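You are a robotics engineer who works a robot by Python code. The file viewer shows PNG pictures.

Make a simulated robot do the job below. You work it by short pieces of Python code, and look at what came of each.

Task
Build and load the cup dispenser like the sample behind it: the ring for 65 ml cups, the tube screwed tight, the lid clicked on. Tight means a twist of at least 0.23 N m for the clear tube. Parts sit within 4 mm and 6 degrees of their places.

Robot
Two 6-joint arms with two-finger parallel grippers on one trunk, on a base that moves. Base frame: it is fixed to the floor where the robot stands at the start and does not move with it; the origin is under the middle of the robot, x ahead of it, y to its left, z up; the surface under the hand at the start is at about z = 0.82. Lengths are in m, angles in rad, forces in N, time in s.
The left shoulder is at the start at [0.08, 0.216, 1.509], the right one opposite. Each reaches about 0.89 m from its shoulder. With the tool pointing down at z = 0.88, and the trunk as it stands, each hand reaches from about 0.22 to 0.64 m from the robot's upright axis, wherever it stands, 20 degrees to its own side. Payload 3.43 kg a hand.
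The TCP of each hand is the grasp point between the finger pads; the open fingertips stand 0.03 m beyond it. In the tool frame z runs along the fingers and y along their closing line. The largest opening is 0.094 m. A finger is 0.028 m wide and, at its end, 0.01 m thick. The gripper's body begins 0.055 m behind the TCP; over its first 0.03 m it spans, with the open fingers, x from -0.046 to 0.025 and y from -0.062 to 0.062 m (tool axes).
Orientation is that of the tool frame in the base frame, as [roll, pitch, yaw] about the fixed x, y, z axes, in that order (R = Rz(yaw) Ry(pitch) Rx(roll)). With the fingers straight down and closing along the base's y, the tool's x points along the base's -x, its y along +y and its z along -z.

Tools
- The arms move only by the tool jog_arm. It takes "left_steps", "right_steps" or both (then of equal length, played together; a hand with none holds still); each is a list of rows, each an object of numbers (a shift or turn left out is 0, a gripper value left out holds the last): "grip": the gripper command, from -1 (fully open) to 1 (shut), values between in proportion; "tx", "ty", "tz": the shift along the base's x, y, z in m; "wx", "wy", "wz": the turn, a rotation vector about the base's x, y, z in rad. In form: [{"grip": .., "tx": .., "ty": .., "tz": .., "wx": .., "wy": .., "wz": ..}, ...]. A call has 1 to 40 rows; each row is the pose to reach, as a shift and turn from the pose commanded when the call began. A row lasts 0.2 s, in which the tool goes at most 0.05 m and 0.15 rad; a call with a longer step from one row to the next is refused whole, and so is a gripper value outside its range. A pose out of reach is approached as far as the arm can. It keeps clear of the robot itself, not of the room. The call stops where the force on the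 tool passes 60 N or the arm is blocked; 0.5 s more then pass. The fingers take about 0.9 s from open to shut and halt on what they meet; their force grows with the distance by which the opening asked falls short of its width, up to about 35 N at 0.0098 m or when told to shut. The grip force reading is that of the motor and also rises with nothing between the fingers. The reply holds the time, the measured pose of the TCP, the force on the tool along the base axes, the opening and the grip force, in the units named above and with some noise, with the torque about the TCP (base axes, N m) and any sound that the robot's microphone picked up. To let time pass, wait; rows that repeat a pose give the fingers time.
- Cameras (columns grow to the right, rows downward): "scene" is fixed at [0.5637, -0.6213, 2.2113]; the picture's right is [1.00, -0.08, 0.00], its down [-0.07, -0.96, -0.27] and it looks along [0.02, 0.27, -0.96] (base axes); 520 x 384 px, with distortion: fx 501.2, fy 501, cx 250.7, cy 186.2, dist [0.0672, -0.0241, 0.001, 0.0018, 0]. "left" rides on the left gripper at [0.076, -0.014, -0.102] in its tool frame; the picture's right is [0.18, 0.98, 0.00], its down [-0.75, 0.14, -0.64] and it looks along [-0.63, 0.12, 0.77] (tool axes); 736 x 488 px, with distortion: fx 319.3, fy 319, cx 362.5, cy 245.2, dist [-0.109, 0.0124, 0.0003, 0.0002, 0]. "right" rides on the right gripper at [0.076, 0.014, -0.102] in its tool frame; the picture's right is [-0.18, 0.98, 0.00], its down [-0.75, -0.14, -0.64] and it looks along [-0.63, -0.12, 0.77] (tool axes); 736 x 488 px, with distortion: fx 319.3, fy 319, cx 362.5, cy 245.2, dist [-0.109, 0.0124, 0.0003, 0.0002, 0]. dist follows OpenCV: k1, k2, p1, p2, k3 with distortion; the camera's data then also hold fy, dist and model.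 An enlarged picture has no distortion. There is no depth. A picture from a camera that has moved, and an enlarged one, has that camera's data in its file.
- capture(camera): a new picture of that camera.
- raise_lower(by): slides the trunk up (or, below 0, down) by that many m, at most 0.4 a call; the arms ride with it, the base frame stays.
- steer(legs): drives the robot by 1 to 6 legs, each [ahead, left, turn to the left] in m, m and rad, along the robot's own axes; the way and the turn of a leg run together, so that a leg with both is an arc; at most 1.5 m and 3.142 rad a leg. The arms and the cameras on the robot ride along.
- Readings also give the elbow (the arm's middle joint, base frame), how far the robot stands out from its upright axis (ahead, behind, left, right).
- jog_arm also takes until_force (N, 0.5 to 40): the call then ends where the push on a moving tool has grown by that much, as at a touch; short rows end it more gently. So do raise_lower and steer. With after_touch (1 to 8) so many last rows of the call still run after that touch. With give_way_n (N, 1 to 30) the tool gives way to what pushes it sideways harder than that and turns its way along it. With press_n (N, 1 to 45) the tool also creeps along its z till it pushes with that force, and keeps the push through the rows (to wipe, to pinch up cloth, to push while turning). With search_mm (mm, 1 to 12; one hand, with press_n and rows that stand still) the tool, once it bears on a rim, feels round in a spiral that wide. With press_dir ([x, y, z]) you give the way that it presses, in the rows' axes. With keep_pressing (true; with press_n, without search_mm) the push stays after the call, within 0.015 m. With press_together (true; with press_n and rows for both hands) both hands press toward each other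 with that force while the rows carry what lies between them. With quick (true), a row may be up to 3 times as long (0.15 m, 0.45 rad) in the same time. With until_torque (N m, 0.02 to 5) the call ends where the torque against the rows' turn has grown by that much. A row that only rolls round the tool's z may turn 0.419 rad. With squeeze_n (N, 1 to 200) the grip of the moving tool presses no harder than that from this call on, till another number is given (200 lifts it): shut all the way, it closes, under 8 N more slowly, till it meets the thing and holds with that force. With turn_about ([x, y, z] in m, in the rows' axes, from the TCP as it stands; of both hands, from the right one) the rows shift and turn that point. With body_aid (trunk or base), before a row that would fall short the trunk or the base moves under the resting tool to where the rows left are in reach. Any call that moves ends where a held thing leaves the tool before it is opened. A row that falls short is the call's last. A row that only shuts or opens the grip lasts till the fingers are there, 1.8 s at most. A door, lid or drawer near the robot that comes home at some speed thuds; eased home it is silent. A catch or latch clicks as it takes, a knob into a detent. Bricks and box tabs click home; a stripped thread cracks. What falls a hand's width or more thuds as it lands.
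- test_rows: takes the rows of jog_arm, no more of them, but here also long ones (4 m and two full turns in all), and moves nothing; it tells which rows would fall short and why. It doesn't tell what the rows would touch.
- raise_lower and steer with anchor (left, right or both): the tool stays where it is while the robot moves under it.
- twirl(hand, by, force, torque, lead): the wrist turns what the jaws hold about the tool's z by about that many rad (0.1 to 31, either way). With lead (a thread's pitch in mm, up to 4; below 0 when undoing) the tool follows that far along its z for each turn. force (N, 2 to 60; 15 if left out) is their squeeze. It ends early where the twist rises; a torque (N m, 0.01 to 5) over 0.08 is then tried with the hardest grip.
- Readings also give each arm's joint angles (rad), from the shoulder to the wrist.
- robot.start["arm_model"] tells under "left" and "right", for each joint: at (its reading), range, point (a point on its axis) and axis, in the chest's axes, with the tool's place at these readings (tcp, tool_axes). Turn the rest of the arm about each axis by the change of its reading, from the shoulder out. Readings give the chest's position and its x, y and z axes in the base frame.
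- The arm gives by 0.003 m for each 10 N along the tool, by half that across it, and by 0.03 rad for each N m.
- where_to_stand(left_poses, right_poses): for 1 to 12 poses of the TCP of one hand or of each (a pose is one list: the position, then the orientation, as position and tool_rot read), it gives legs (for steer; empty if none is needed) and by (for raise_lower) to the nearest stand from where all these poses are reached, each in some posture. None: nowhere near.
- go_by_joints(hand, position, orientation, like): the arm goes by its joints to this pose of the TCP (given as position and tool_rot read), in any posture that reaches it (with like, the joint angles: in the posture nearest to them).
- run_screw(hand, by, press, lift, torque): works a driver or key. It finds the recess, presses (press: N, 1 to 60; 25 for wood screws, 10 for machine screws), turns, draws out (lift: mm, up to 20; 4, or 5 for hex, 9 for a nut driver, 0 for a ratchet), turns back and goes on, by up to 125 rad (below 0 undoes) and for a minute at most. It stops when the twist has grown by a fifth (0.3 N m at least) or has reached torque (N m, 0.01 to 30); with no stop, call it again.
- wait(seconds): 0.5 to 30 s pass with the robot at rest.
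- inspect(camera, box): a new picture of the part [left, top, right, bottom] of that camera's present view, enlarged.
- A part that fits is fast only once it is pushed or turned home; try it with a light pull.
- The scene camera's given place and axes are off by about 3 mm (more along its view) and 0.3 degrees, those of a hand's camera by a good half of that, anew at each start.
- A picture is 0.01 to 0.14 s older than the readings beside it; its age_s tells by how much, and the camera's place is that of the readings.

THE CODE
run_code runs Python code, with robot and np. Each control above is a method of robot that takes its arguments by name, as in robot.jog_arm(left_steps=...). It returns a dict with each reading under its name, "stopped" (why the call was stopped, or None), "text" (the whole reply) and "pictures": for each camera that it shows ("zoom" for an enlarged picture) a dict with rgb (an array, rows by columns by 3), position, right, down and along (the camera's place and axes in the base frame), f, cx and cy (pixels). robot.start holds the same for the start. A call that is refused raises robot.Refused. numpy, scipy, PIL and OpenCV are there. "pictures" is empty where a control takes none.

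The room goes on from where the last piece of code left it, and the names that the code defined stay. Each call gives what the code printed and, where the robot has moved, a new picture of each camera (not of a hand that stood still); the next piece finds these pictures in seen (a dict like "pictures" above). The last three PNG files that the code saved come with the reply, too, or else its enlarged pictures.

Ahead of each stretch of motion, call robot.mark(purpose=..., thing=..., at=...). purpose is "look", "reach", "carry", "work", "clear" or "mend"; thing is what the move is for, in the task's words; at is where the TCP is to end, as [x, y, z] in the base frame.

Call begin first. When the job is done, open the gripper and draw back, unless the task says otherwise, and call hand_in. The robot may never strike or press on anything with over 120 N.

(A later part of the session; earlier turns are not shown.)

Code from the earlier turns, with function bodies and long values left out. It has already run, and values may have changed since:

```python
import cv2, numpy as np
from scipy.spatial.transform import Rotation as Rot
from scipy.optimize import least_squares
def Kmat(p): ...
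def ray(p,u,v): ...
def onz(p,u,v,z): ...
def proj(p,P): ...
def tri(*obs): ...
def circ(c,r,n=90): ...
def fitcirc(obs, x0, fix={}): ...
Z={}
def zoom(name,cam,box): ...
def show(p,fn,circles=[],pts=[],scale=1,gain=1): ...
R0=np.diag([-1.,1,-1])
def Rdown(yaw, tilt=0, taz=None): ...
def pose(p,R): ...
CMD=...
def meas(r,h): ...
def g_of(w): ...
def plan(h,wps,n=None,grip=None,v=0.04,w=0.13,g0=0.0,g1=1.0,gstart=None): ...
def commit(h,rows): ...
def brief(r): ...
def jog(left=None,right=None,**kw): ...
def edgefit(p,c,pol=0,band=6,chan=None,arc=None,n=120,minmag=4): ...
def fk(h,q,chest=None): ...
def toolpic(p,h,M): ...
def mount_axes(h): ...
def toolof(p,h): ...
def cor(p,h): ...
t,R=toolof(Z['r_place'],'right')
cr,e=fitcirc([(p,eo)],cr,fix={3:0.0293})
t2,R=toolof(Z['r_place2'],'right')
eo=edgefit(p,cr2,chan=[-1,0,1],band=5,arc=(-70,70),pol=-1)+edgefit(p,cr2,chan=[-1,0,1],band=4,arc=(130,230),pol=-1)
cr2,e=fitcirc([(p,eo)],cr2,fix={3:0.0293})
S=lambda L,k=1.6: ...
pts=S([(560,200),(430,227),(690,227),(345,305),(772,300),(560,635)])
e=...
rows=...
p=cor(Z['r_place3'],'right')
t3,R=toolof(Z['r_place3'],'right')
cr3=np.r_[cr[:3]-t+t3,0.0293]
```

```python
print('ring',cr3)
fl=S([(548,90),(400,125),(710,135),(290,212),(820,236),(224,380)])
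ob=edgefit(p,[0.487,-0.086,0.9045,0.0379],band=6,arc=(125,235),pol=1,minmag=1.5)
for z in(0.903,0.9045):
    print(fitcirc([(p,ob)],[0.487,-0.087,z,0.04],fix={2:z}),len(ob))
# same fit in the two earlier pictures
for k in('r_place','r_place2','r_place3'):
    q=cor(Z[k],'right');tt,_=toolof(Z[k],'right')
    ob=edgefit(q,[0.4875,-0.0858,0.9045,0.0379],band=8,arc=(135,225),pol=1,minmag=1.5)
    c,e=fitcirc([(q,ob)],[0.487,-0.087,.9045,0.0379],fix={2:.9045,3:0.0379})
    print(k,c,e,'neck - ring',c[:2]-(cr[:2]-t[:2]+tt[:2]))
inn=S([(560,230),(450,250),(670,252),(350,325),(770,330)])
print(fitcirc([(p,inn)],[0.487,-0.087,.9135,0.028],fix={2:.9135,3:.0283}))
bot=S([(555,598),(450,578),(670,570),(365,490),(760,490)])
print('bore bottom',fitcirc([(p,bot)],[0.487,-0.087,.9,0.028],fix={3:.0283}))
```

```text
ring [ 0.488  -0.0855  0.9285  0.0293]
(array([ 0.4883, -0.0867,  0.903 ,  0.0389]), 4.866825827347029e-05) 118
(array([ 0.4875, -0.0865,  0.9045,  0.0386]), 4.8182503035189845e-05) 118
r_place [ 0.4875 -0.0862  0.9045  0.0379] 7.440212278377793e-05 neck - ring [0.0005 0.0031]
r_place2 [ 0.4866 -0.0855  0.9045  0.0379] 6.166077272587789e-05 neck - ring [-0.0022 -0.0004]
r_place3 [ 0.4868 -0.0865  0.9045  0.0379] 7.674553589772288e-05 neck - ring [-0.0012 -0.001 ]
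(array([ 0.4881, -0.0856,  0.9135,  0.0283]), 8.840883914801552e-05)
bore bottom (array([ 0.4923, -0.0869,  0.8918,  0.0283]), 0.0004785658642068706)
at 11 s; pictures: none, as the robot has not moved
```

```python
rows=[dict(tx=-0.0003,ty=-0.0012,tz=-0.0003),dict(tx=-0.0003,ty=-0.0013,tz=-0.0025),dict(tx=-0.0003,ty=-0.0013,tz=-0.005),dict(tx=-0.0003,ty=-0.0013,tz=-0.0075),dict(tx=-0.0003,ty=-0.0013,tz=-0.0095)]
r=jog(right=rows,until_force=7)
zoom('r_place4','right',[255,90,475,260]);p=cor(Z['r_place4'],'right')
t4,R=toolof(Z['r_place4'],'right');print(t4)
cr4=np.r_[cr[:3]-t+t4,0.0293]
show(p,'a.png',circles=[cr4,[cr4[0],cr4[1],0.9135,0.030]],gain=2.6,scale=1.6)
zoom('l_place4','left',[0,0,180,140]);show(Z['l_place4'],'b.png',gain=1.5)
```

```text
t 12.9 stopped stopped in row 5 (right hand): the force on the tool changed by as much as was asked; the commanded pose now lies on the row's line, as far along as the tool got
left [0.522, 0.1233, 0.9985] [3.141, -0.001, 3.141] F [-0.4, -0.1, 0.9] T [-0.03, 0.01, 0.03] open 0.0941 0.1 cmd [0.5225 0.1218 1.0005] q [-0.208, 0.276, 0.0, 1.525, 0.0, -1.801, 0.208]
right [0.4838, -0.0864, 0.9466] [-3.139, -0.001, 3.14] F [0.9, -0.7, 1.7] T [0.01, -0.06, -0.03] open 0.0577 16.8 cmd [ 0.4838 -0.0864  0.9466] q [-0.311, 0.19, 0.0, 1.475, -0.002, -1.669, 0.309]
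chest [0.0008, -0.0006, 1.5077] base [-0.0009, 0.0008, 0.003]
  > right joints allow a turn about the tool's z of: [2.618, -3.316]
  > stopped in row 5 (right hand): the force on the tool changed by as much as was asked; the commanded pose now lies on the row's line, as far along as the tool got
[ 0.4845 -0.0854  0.9472]
at 13 s; pictures: scene, right, a.png, b.png
```

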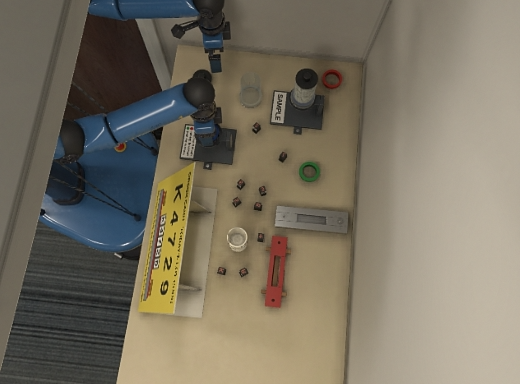

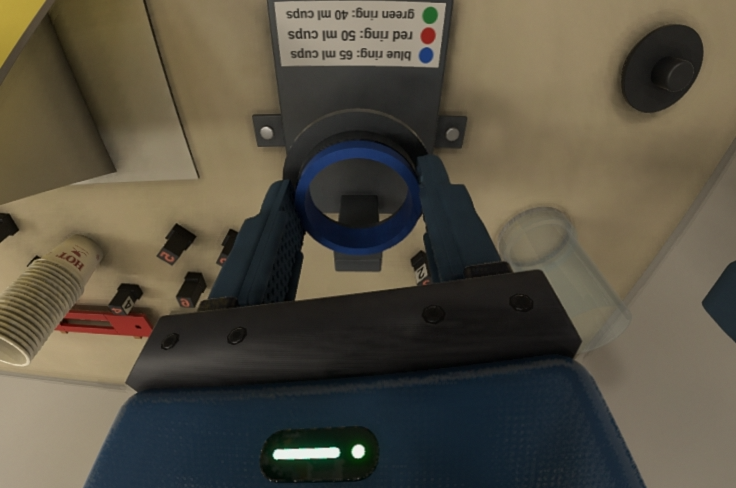

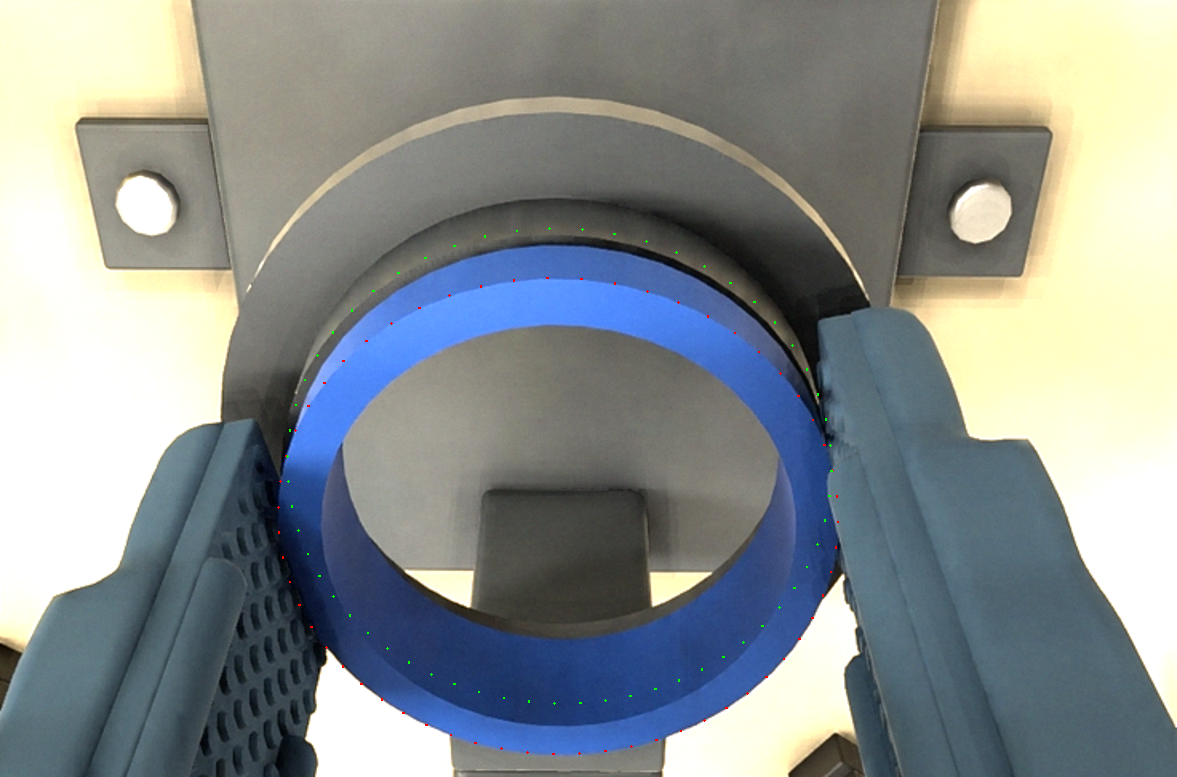

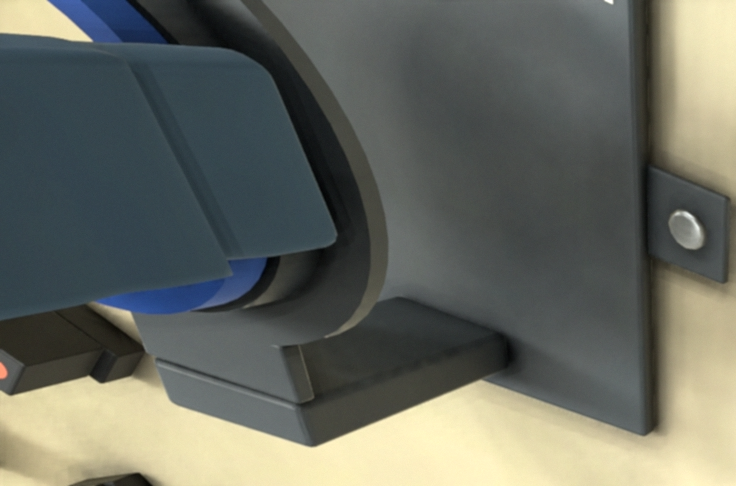

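```python
sc=seen['scene']
SG=dict(tl=np.array([0.4596,-0.228,1.075]),tr=onz(sc,175,313,1.075),bl=onz(sc,158,178,0.83),br=onz(sc,140,311,0.83));print(SG)
print('cam housing',onz(Z['s_lhand'],56,153,1.115),onz(Z['s_lhand'],130,170,1.115),onz(Z['s_lhand'],367,150,1.10))
def fkpts(h,q,chest):
    m=robot.start['arm_model'][h];R=np.eye(3);t=np.zeros(3);out=[]
    for a,p,ax,qq in zip(m['at'],m['point'],m['axis'],q):
        out.append(R@np.array(p)+t+chest)
        ax=np.array(ax,float)
        if np.linalg.norm(ax)<.5:continue
        Rj=Rot.from_rotvec(ax/np.linalg.norm(ax)*(qq-a)).as_matrix();tj=np.array(p)-Rj@np.array(p)
        t=R@tj+t;R=R@Rj
    return out
def ik(h,p,R,q0,chest):
    idx=[0,1,3,4,5,6]
    def res(x):
        q=np.zeros(7);q[idx]=x;pp,RR=fk(h,q,chest)
        return np.r_[pp-p,0.3*Rot.from_matrix(RR@R.T).as_rotvec()]
    s=least_squares(res,np.array(q0)[idx]);q=np.zeros(7);q[idx]=s.x;return q,np.linalg.norm(s.fun)
uu,vv=np.meshgrid(np.linspace(0,1,60),np.linspace(0,1,40));uu=uu.ravel()[:,None];vv=vv.ravel()[:,None]
e1=SG['tr']-SG['tl'];e2=SG['br']-SG['tr']
OB={'sign':SG['tl']+uu*e1+vv*e2}
def cyl(c,r,z0,z1): return np.vstack([circ([c[0],c[1],z],r,24) for z in np.arange(z0,z1+.001,0.005)])
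OB['sample']=np.vstack([cyl([0.7585,0.001],0.034,0.9,1.017),cyl([0.7585,0.001],0.011,1.017,1.037)])
def spheres(h,p,R,q,chest,held=None):
    s=1 if h=='right' else -1;L=[]
    T=lambda x:p+R@np.array(x)
    L+=[('cam',T([0.088,s*0.016,-0.116]),0.028)]
    for f in(0.33,0.66):L.append(('stalk',T([0.03+0.058*f,s*0.016*f,-0.15+0.034*f]),0.012))
    for y in(-.045,0,.045):
        for z in(-.07,-.1):L.append(('body',T([-0.005,y,z]),0.034))
    L+=[('box',T([-0.04,0,-0.11]),0.028),('flange',T([0,0,-0.135]),0.048)]
    for y in(-.052,.052):
        for z in(0.02,-0.01,-0.04):L.append(('finger',T([0,y,z]),0.017))
    J=fkpts(h,q,chest);L.append(('wrist',J[5],0.056));L.append(('elbow',J[3],0.07))
    for f in np.linspace(0,1,9):L.append(('forearm',J[4]+(J[5]-J[4])*f,0.05-0.01*f))
    if held:L+=[('held',T(x),rr) for x,rr in held]
    return L
def check(h,rows,q0,chest=np.array([0.0008,-0.0006,1.5077]),held=None,start=None,verbose=True):
    p0,Ra=start or CMD[h];q=np.array(q0);best={};rg=np.array(robot.start['arm_model'][h]['range']);mm=9;out=[]
    for i,rw in enumerate(rows):
        p=p0+[rw.get(k,0) for k in('tx','ty','tz')];R=Rot.from_rotvec([rw.get(k,0) for k in('wx','wy','wz')]).as_matrix()@Ra
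        q,e=ik(h,p,R,q,chest);m=np.delete(np.minimum(q-rg[:,0],rg[:,1]-q),2).min()
        if e>1e-3 or m<0.03:print('row',i,'err',round(e,4),'margin',round(m,3),q)
        mm=min(mm,m);SP=spheres(h,p,R,q,chest,held);out.append(SP)
        for nm,c,rr in SP:
            for on,P in OB.items():
                d=np.linalg.norm(P-c,axis=1).min()-rr
                if d<best.get((on,nm),(9,))[0]:best[(on,nm)]=(round(d,3),i)
    if verbose:print(h,len(rows),'rows; joint margin',round(mm,2),'q end',q,{k:v for k,v in best.items() if v[0]<0.06})
    return q,out
pc1=cor(Z['r_cup'],'right');pc2=cor(Z['r_place4'],'right')
zoom('r_cup2','right',[0,220,150,380]);show(Z['r_cup2'],'a.png',gain=1.3)
TILT=np.radians(26)
CMD['right']=[np.array([0.4841,-0.086,0.9468]),R0.copy()]
wp=[([0.4841,-0.086,0.99],R0),([0.56,-0.16,1.07],Rdown(0.45,0.12)),([0.58,-0.30,1.08],Rdown(1.0,0.3)),([0.548,-0.405,1.02],Rdown(1.35,TILT))]
rowsR=plan('right',wp);qR,_=check('right',rowsR,r['right_joint angles'])
print(robot.test_rows(right_steps=rowsR)['text'])
st=(np.array([0.548,-0.405,1.02]),Rdown(1.35,TILT))
check('right',[dict(ty=0.01,tz=-0.07)],qR,start=st)
```

```text
{'tl': array([ 0.4596, -0.228 ,  1.075 ]), 'tr': array([ 0.401 , -0.5749,  1.075 ]), 'bl': array([ 0.3299, -0.186 ,  0.83  ]), 'br': array([ 0.2735, -0.5522,  0.83  ])}
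cam housing [0.4202 0.1054 1.115 ] [0.4552 0.0934 1.115 ] [0.569  0.1054 1.1   ]
right 18 rows; joint margin 0.11 q end [ 0.5532  0.5012  0.      1.1736  0.4405 -1.809  -1.8269] {('sign', 'body'): (np.float64(0.037), 17), ('sign', 'finger'): (np.float64(0.05), 17)}
every row is in reach
right 1 rows; joint margin 0.41 q end [ 0.5369  0.5149  0.      0.9297  0.4299 -1.5932 -1.9097] {('sign', 'body'): (np.float64(0.042), 0), ('sign', 'forearm'): (np.float64(0.028), 0)}
at 13 s; pictures: scene, a.png
```

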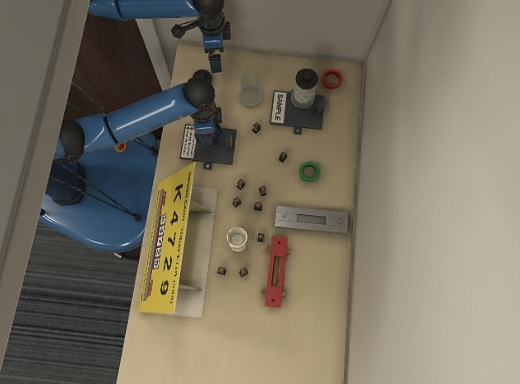

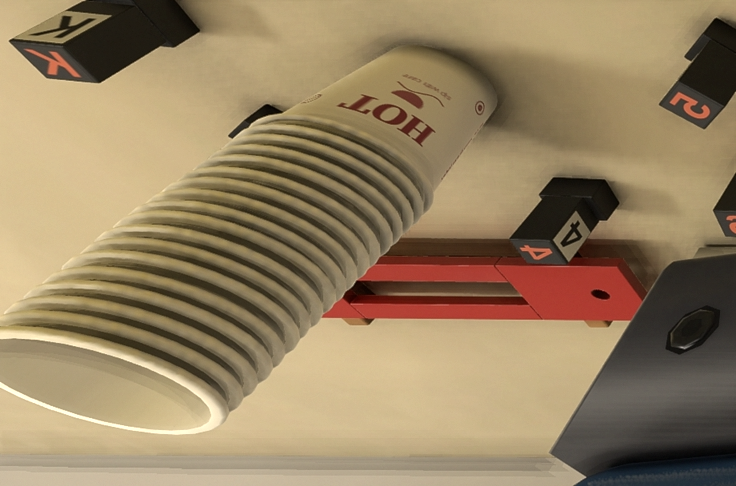

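```python
pc1=cor(Z['r_cup'],'right');pc2=cor(Z['r_cup2'],'right')
cc,e=fitcirc([(pc1,[(205,305),(300,215),(466,360),(375,447),(410,265),(255,400)]),(pc2,[(228,412),(180,434),(20,326),(100,343),(170,366),(60,410)])],[0.55,-0.39,0.94,0.026]);print('cup top',cc,e)
show(pc2,'a.png',circles=[cc,[cc[0],cc[1],cc[2]-0.072,cc[3]],[cc[0],cc[1],0.82,0.018]],gain=1.3)
zoom('r_tube2','right',[480,190,660,370]);pt=cor(Z['r_tube2'],'right')
ct,e=fitcirc([(cor(Z['r_tube'],'right'),[(695,260),(650,218),(407,390),(460,431),(500,283),(620,360)]),(cor(Z['l_tube'],'left'),[(300,433),(385,365),(270,268),(350,295),(225,420)])],[0.6,0.05,0.94,0.03]);print('tube top',ct,e)
show(pt,'b.png',circles=[ct,[ct[0],ct[1],0.82,0.0343]],gain=1.7)
show(cor(Z['l_tube'],'left'),'c.png',circles=[ct,[ct[0],ct[1],0.82,0.0343]],gain=1.2)
```

```text
cup top [ 0.5482 -0.3878  0.9408  0.0262] 0.0007657614277990255
tube top [0.6161 0.0568 0.925  0.0284] 0.0011086796065053143
at 13 s; pictures: a.png, b.png, c.png
```

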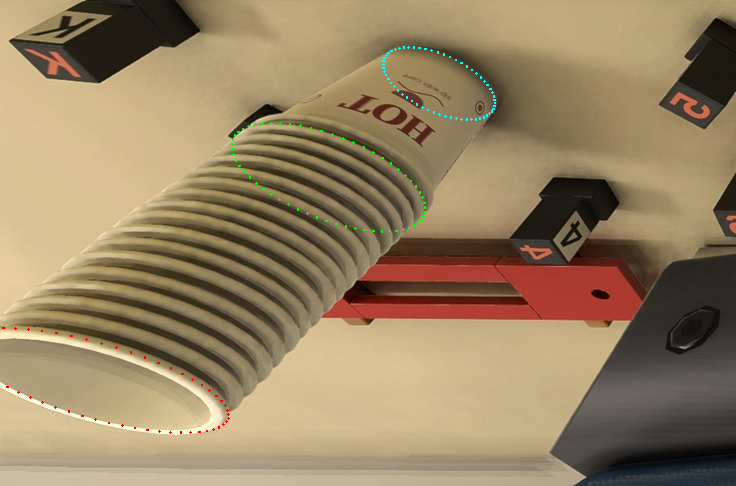

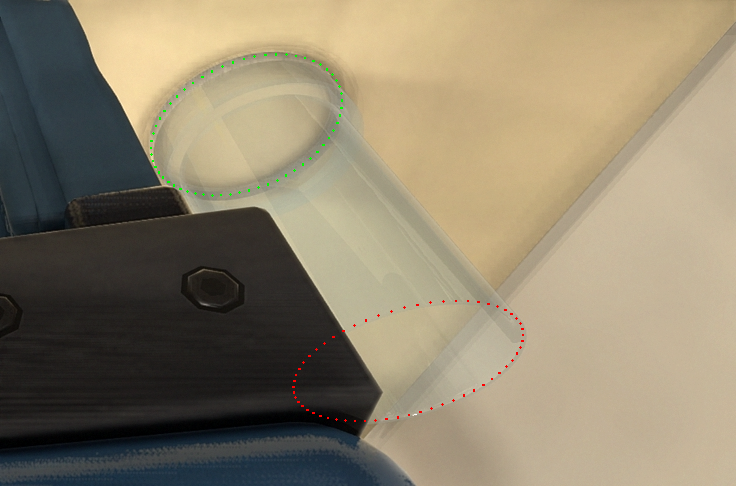

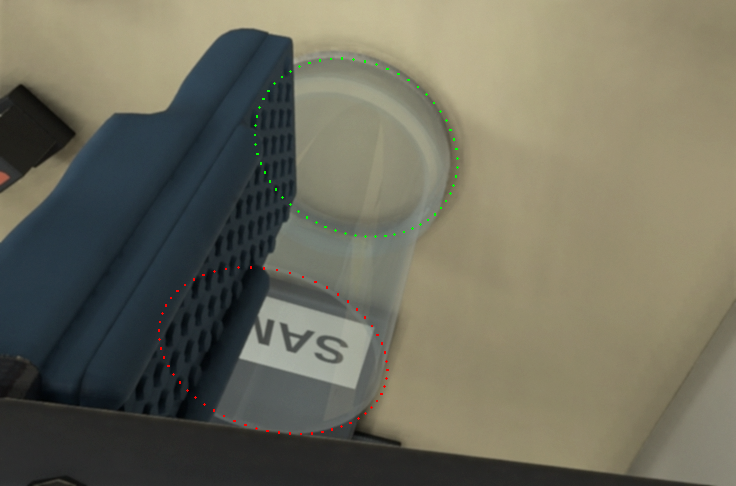

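```python
robot.mark(purpose='clear',thing='ring for 65 ml cups',at=[0.484,-0.086,0.99])
r=jog(right=[dict(grip=g_of(0.078))])
CMD['right']=[np.array([0.4841,-0.086,0.9468]),R0.copy()]
CMD['left']=[np.array([0.5221,0.123,0.9986]),R0.copy()]
wp=[([0.4841,-0.086,0.99],R0),([0.56,-0.16,1.07],Rdown(0.45,0.12)),([0.58,-0.29,1.08],Rdown(1.0,0.3)),([0.548,-0.402,1.02],Rdown(1.35,TILT))]
rowsR=plan('right',wp);n=len(rowsR)
rowsL=plan('left',[([0.614,0.054,0.975],Rdown(1.6))],n=n-2)
rowsL=[dict(tx=0.,ty=0.,tz=0.)]*(n-len(rowsL))+rowsL
qR,A=check('right',rowsR,r['right_joint angles']);qL,B=check('left',rowsL,r['left_joint angles'])
print([round(min(np.linalg.norm(a[1]-b[1])-a[2]-b[2] for a in x for b in y),3) for x,y in zip(A,B)])
print(robot.test_rows(left_steps=rowsL,right_steps=rowsR)['text'])
```

```text
t 13.6 stopped None
left [0.522, 0.1232, 0.9986] [3.141, -0.001, 3.141] F [1.2, -0.3, 0.0] T [-0.03, 0.0, -0.04] open 0.0941 0.0 cmd [0.5225 0.1218 1.0005] q [-0.208, 0.276, 0.0, 1.525, 0.0, -1.801, 0.208]
right [0.4826, -0.0859, 0.946] [-3.139, -0.001, 3.14] F [1.5, 0.2, -0.4] T [0.04, -0.01, 0.01] open 0.0782 0.1 cmd [ 0.4841 -0.086   0.9468] q [-0.311, 0.188, 0.0, 1.477, -0.002, -1.667, 0.311]
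chest [0.0006, -0.0007, 1.5077] base [-0.0009, 0.0008, 0.003]
  > right joints allow a turn about the tool's z of: [2.618, -3.316]
right 19 rows; joint margin 0.11 q end [ 0.5484  0.496   0.      1.1823  0.4414 -1.81   -1.8209] {('sign', 'body'): (np.float64(0.037), 18), ('sign', 'finger'): (np.float64(0.049), 17)}
left 19 rows; joint margin 0.21 q end [-0.2932  0.6269  0.      0.8831  0.0001 -1.5102  1.8931] {('sample', 'body'): (np.float64(0.054), 18), ('sample', 'finger'): (np.float64(0.057), 18)}
[np.float64(0.058), np.float64(0.057), np.float64(0.058), np.float64(0.059), np.float64(0.067), np.float64(0.086), np.float64(0.111), np.float64(0.124), np.float64(0.134), np.float64(0.148), np.float64(0.166), np.float64(0.185), np.float64(0.206), np.float64(0.231), np.float64(0.263), np.float64(0.294), np.float64(0.318), np.float64(0.331), np.float64(0.332)]
every row is in reach
at 14 s; pictures: scene, right
```

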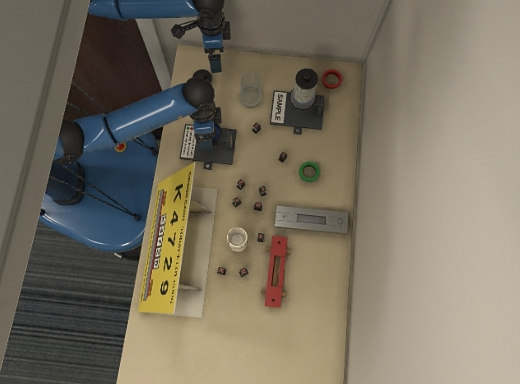

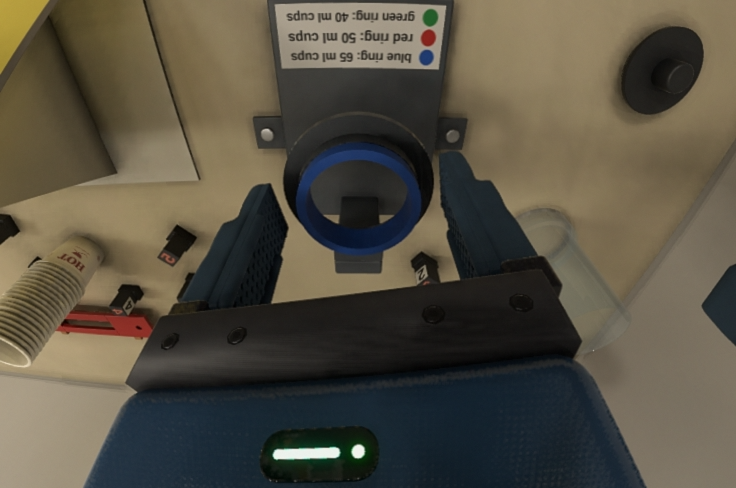

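```python
zoom('r_ringin','right',[255,90,475,260]);zoom('r_lid','right',[600,10,736,130])
robot.mark(purpose='reach',thing='clear tube',at=[0.614,0.054,0.915])
for rw in rowsL[6:]: rw['grip']=g_of(0.084)
r=jog(left=rowsL,right=rowsR)
zoom('l_tube3','left',[250,70,480,270]);p=cor(Z['l_tube3'],'left')
tl,Rl=toolof(Z['l_tube3'],'left');print(tl)
show(p,'a.png',gain=1.2,scale=1.6)
show(Z['r_lid'],'b.png',gain=2.5)
```

```text
t 17.9 stopped None
left [0.6143, 0.0519, 0.9749] [3.141, 0.0, -1.54] F [-0.5, 0.4, 0.3] T [-0.01, -0.01, 0.01] open 0.0841 0.1 cmd [0.614 0.054 0.975] q [-0.295, 0.632, 0.0, 0.88, 0.002, -1.513, 1.895]
right [0.5462, -0.4036, 1.0207] [-3.137, 0.456, -1.788] F [1.2, -0.4, 0.3] T [-0.02, -0.03, 0.0] open 0.0782 0.0 cmd [ 0.548 -0.402  1.02 ] q [0.555, 0.497, 0.0, 1.185, 0.443, -1.815, -1.827]
chest [0.0008, -0.0009, 1.5077] base [-0.0009, 0.0008, 0.003]
  > left joints allow a turn about the tool's z of: [4.887, -1.047]
  > right joints allow a turn about the tool's z of: [4.712, -1.047]
[0.6166 0.0521 0.9759]
at 18 s; pictures: scene, right, left, a.png, b.png
```

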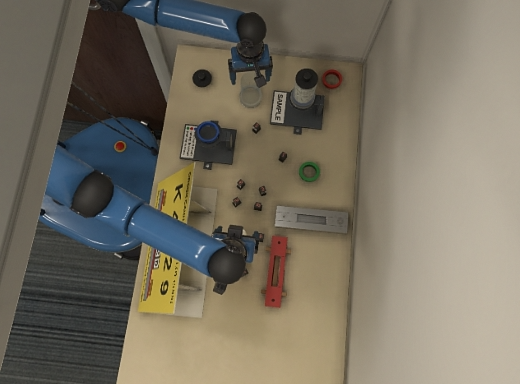

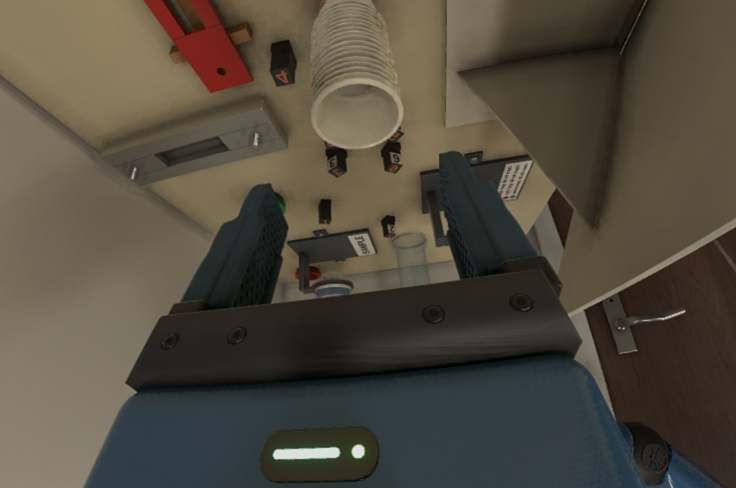

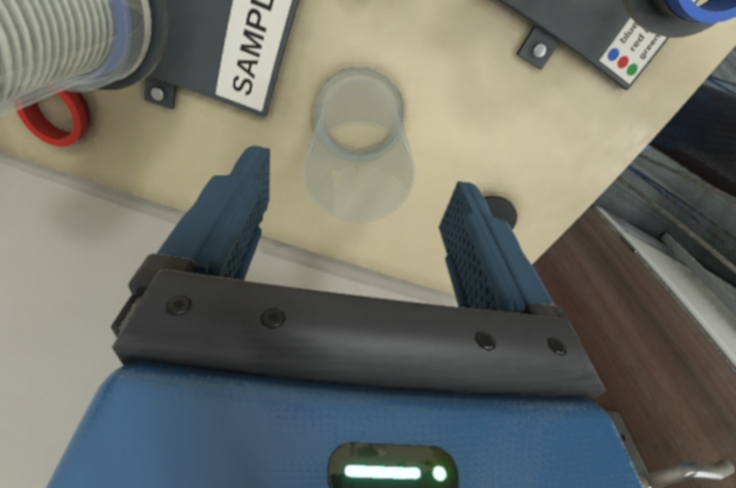

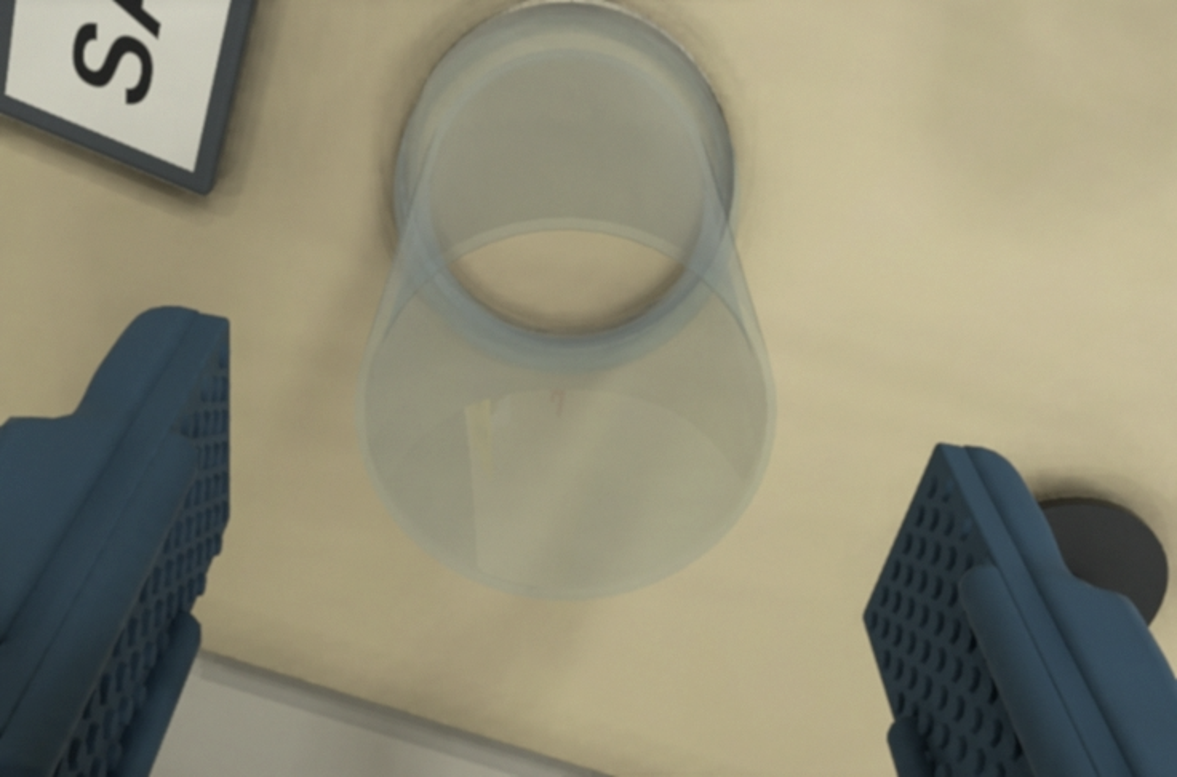

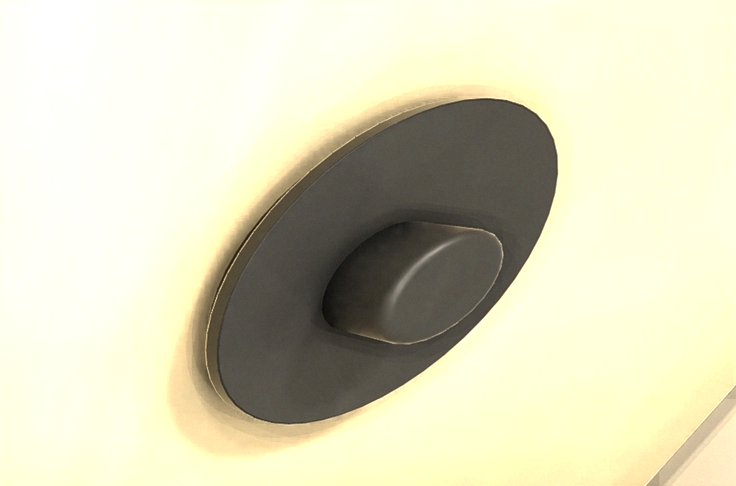

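```python
p=cor(Z['l_tube3'],'left')
top=S([(568,217),(357,410),(776,410),(568,601),(420,545),(716,545),(470,241),(665,240)])
for z in(0.922,0.926,0.93):
    c,e=fitcirc([(p,top)],[0.614,0.054,z,0.029],fix={2:z});print(z,c,e,'rel',Rl.T@(c[:3]-tl))
foot=S([(568,1),(394,180),(736,175),(440,65),(695,65)])
cf,e=fitcirc([(p,foot)],[0.614,0.054,0.82,0.034],fix={2:0.822});print('foot',cf,e,Rl.T@(cf[:3]-tl))
obs=[(p,top),(cor(Z['r_tube'],'right'),[(695,260),(650,218),(407,390),(460,431),(500,283),(620,360)]),(cor(Z['l_tube'],'left'),[(300,433),(385,365),(270,268),(350,295),(225,420)]),(cor(Z['r_tube2'],'right'),[(524,330),(470,300),(415,414),(490,380)])]
ct,e=fitcirc(obs,[0.6,0.05,0.94,0.03]);print(ct,e)
zoom('l_tube4','left',[290,50,430,235]);p4=cor(Z['l_tube4'],'left')
im=p4['rgb'].astype(float);q=dict(p4);q['rgb']=np.clip((im-110)*3,0,255)
c,e=fitcirc([(p,top)],[0.614,0.054,0.926,0.029],fix={2:0.926})
show(q,'a.png',circles=[c,[c[0],c[1],0.82,0.0343],[c[0],c[1],0.84,0.0343]],scale=1.6)
print(Z['l_tube4']['rgb'].shape)
```

```text
0.922 [0.6165 0.0579 0.922  0.0298] 0.00010511741493412215 rel [-0.0059 -0.0002  0.0539]
0.926 [0.6169 0.0559 0.926  0.029 ] 0.00010236921872094288 rel [-0.0038 -0.0005  0.0499]
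0.93 [0.6173 0.0538 0.93   0.0282] 9.962102250778295e-05 rel [-0.0017 -0.0008  0.0459]
foot [0.6175 0.0571 0.822  0.0352] 0.00033844936863438186 [-0.0051 -0.0013  0.1539]
[0.6164 0.0567 0.9248 0.0288] 0.0008795663902528333
(486, 736, 3)
at 18 s; pictures: a.png
```

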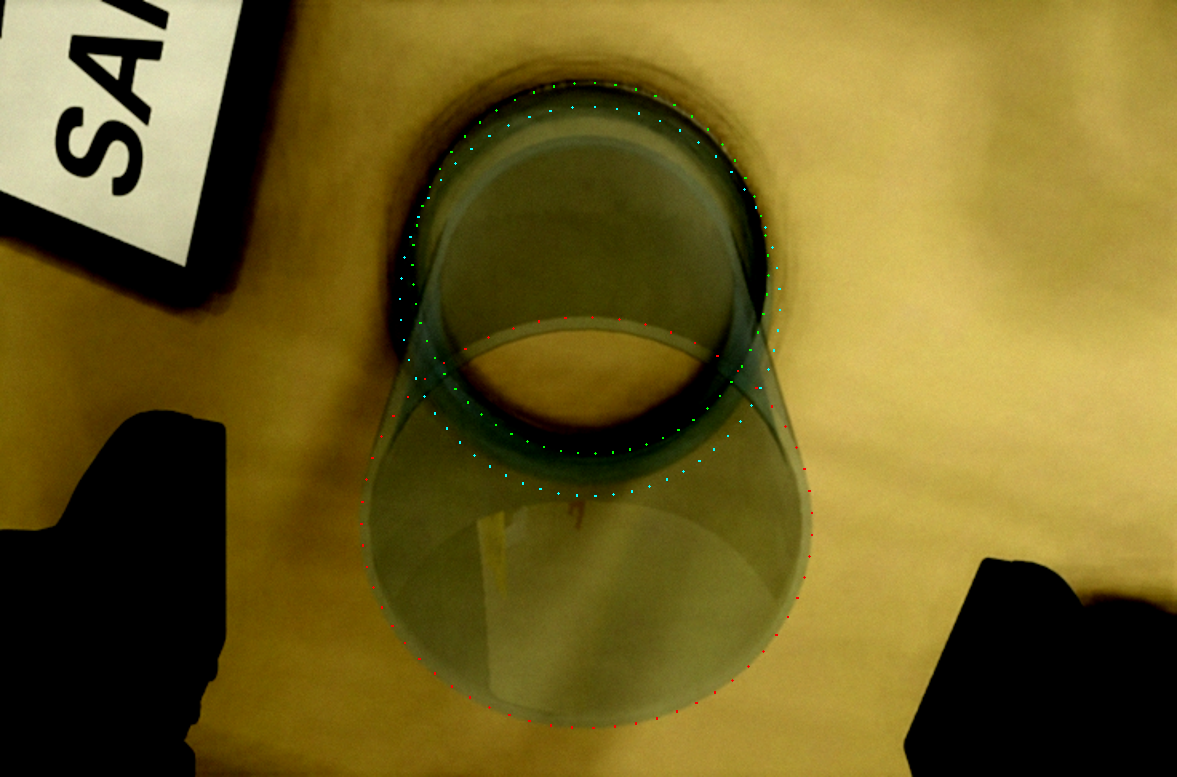

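```python
rows=plan('left',[(CMD['left'][0]+[0.0005,0.004,-0.03],None),(CMD['left'][0]+[0.0005,0.004,-0.061],None)],n=4)
tt=robot.test_rows(left_steps=rows)['text'];print(tt)
if 'every row' in tt:
    r=jog(left=rows)
    zoom('l_tube5','left',[240,70,480,300]);p=cor(Z['l_tube5'],'left')
    tl,Rl=toolof(Z['l_tube5'],'left');print(tl)
    show(p,'a.png',circles=[[tl[0],tl[1],0.925,0.029],[tl[0],tl[1],0.82,0.0343]],gain=1.2,scale=1.6)
```

```text
every row is in reach
t 19.1 stopped None
left [0.6162, 0.0569, 0.9121] [3.139, 0.0, -1.544] F [0.5, -0.7, 0.3] T [0.01, -0.02, 0.0] open 0.0841 0.0 cmd [0.6145 0.058  0.914 ] q [-0.288, 0.775, 0.0, 0.405, 0.002, -1.18, 1.885]
right [0.5468, -0.405, 1.0197] [-3.14, 0.451, -1.789] F [-0.4, -0.2, 0.5] T [0.01, 0.01, -0.01] open 0.0782 0.0 cmd [ 0.548 -0.402  1.02 ] q [0.553, 0.497, 0.0, 1.185, 0.442, -1.813, -1.826]
chest [0.0012, -0.0011, 1.5077] base [-0.0009, 0.0008, 0.003]
  > left joints allow a turn about the tool's z of: [4.887, -1.047]
[0.6165 0.0542 0.9129]
at 19 s; pictures: scene, left, a.png
```

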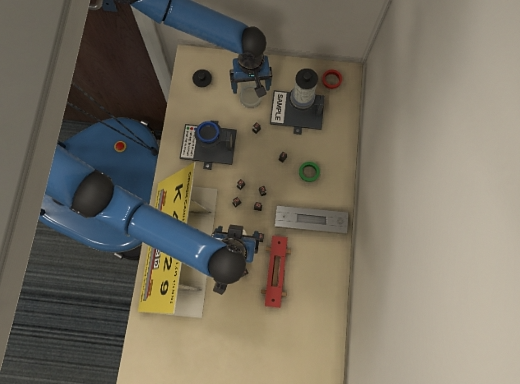

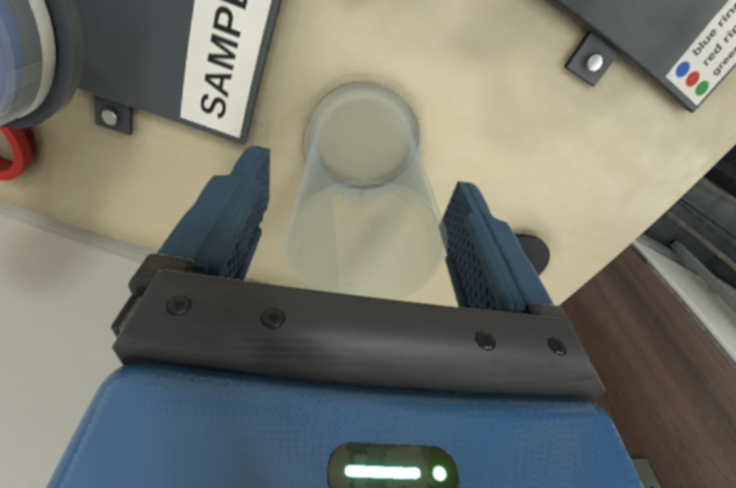

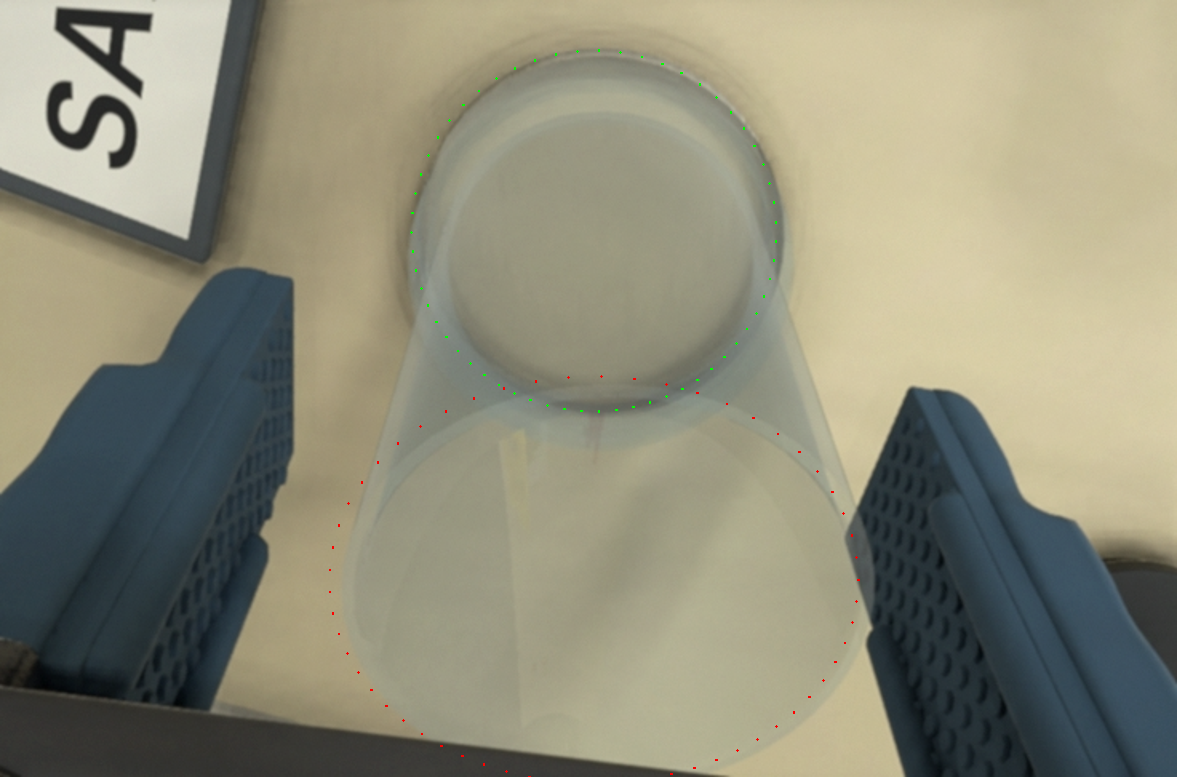

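```python
r=jog(left=[dict(grip=1.0)],squeeze_n=26)
print(r['left_position'])
CMD['left']=[np.array([0.6160,0.0562,0.9122]),Rdown(1.598)]
wp=[([0.612,0.053,0.96],Rdown(1.65)),([0.56,-0.005,1.035],Rdown(1.95)),([0.487,-0.086,1.036],Rdown(2.24))]
rows=plan('left',wp)
qL,B=check('left',rows,r['left_joint angles'],held=[([0,0,z],0.036) for z in(0.03,0.06,0.08)])
_,A=check('right',[{}],r['right_joint angles'],verbose=False)
print([round(float(min(np.linalg.norm(a[1]-b[1])-a[2]-b[2] for a in A[0] for b in y)),3) for y in B])
tt=robot.test_rows(left_steps=rows)['text'];print(tt)
if 'every row' in tt and 0.053<r['left_opening']<0.061:
    robot.mark(purpose='carry',thing='clear tube',at=[0.487,-0.086,1.003])
    r=jog(left=rows)
    zoom('l_t6','left',[270,50,460,230]);p=cor(Z['l_t6'],'left')
    tl,Rl=toolof(Z['l_t6'],'left');print(tl)
    show(p,'a.png',gain=1.3,scale=1.6)
```

```text
t 21.3 stopped None
left [0.6149, 0.0575, 0.913] [3.139, 0.0, -1.544] F [1.0, -1.4, 0.6] T [0.04, -0.01, 0.01] open 0.0586 20.3 cmd [0.6145 0.058  0.914 ] q [-0.286, 0.771, 0.0, 0.41, 0.0, -1.183, 1.887]
right [0.5466, -0.405, 1.0198] [-3.14, 0.451, -1.789] F [0.0, 0.3, -0.2] T [0.0, 0.0, 0.02] open 0.0782 0.0 cmd [ 0.548 -0.402  1.02 ] q [0.553, 0.497, 0.0, 1.185, 0.442, -1.813, -1.826]
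chest [0.001, -0.001, 1.5077] base [-0.0009, 0.0008, 0.003]
  > left joints allow a turn about the tool's z of: [4.887, -1.047]
[0.6149, 0.0575, 0.913]
left 9 rows; joint margin 0.12 q end [-0.6375  0.4444  0.      1.3814  0.0001 -1.826   2.8774] {('sample', 'body'): (np.float64(0.048), 0), ('sample', 'finger'): (np.float64(0.056), 0)}
[0.332, 0.332, 0.329, 0.308, 0.286, 0.264, 0.234, 0.203, 0.192]
every row is in reach
t 23.6 stopped None
left [0.4868, -0.0844, 1.0416] [3.139, 0.0, -0.899] F [0.0, -0.4, -1.6] T [-0.03, -0.01, 0.01] open 0.059 21.0 cmd [ 0.487 -0.086  1.036] q [-0.635, 0.443, 0.0, 1.403, 0.002, -1.847, 2.88]
right [0.5467, -0.4047, 1.0199] [-3.14, 0.451, -1.789] F [0.6, 0.2, -0.3] T [0.0, -0.01, 0.0] open 0.0782 0.2 cmd [ 0.548 -0.402  1.02 ] q [0.553, 0.497, 0.0, 1.185, 0.442, -1.813, -1.826]
chest [0.0012, -0.0007, 1.5077] base [-0.0009, 0.0008, 0.003]
  > left joints allow a turn about the tool's z of: [5.76, 0.0]
[ 0.4874 -0.0852  1.0414]
at 24 s; pictures: scene, left, a.png
```

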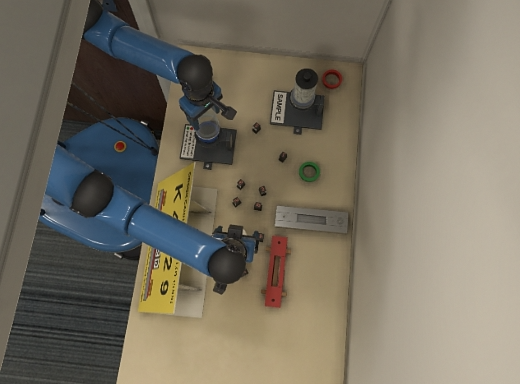

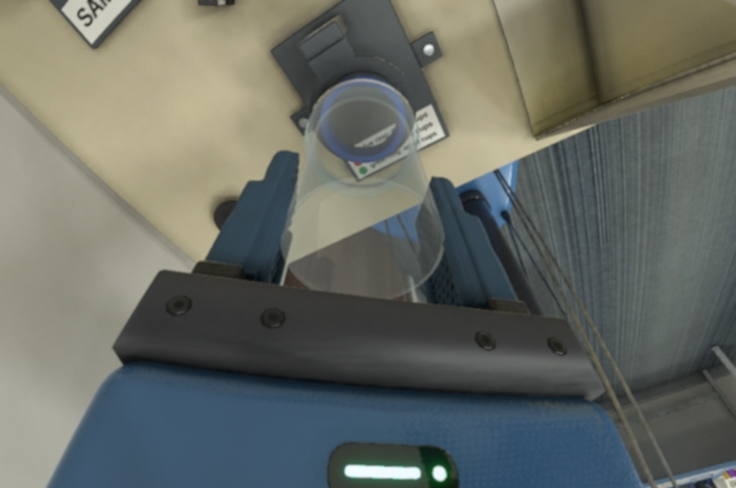

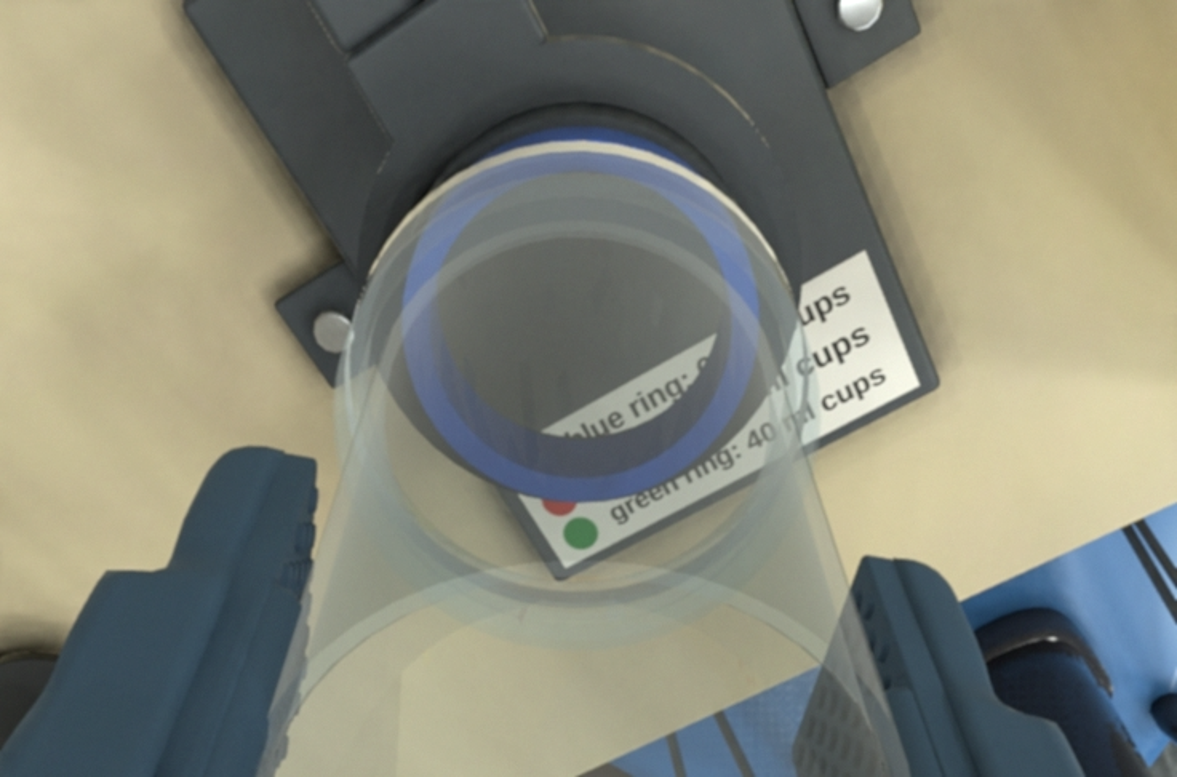

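```python
p=cor(Z['l_t6'],'left')
c0=[0.487,-0.086,0.9235,0.0293]
cg,e=fitcirc([(p,S([(402,320),(759,320),(580,501),(455,452),(705,450),(425,222),(737,222)]))],c0,fix={3:0.0293});print('ring',cg,e)
eo=edgefit(p,cg,chan=[-1,0,1],band=5,arc=(20,240),pol=-1,minmag=1.5)
cg,e=fitcirc([(p,eo)],cg,fix={3:0.0293});print('ring',cg,e,len(eo))
ei=edgefit(p,np.r_[cg[:3],0.0248],chan=[-1,0,1],band=5,arc=(-130,30),pol=1,minmag=1.5)
print('ring inner',fitcirc([(p,ei)],cg,fix={2:cg[2]}),len(ei))
zb=tl[2]-0.0925
cb,e=fitcirc([(p,S([(580,140),(480,161),(680,163),(400,225),(760,232),(368,275),(790,282)]))],[0.487,-0.086,zb,0.0345],fix={2:zb});print('collar foot',cb,e)
eb=edgefit(p,cb,band=4,arc=(-100,15),pol=-1,minmag=4);cb,e=fitcirc([(p,eb)],cb,fix={2:zb});print('collar foot',cb,e,len(eb),'rel',Rl.T@(cb[:3]-tl))
for rr in(0.0343,0.035): print(rr,fitcirc([(p,eb)],cb,fix={2:zb,3:rr}))
show(p,'a.png',circles=[cg,cb,[cb[0],cb[1],zb+0.02,cb[3]],[cb[0],cb[1],zb+0.105,0.0293],[cb[0],cb[1],zb,0.031]],gain=1.3,scale=1.6)
zoom('l_t7','left',[240,130,480,310]);p7=cor(Z['l_t7'],'left')
show(p7,'b.png',circles=[[cb[0],cb[1],zb+0.105,0.0293]],gain=1.3,scale=1.6)
```

```text
ring [ 0.4885 -0.0876  0.9249  0.0293] 0.000220919144056268
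ring [ 0.4878 -0.087   0.9233  0.0293] 7.557874600566732e-05 120
ring inner (array([ 0.4877, -0.087 ,  0.9233,  0.0248]), 8.964507025777799e-05) 119
collar foot [ 0.4884 -0.0868  0.9489  0.0339] 8.375156557986767e-05
collar foot [ 0.4884 -0.0867  0.9489  0.0339] 3.3678282057998457e-05 120 rel [ 0.0017 -0.0001  0.0925]
0.0343 (array([ 0.4881, -0.0864,  0.9489,  0.0343]), 7.053212968474762e-05)
0.035 (array([ 0.4875, -0.0858,  0.9489,  0.035 ]), 0.00017609561008257262)
at 24 s; pictures: a.png, b.png
```

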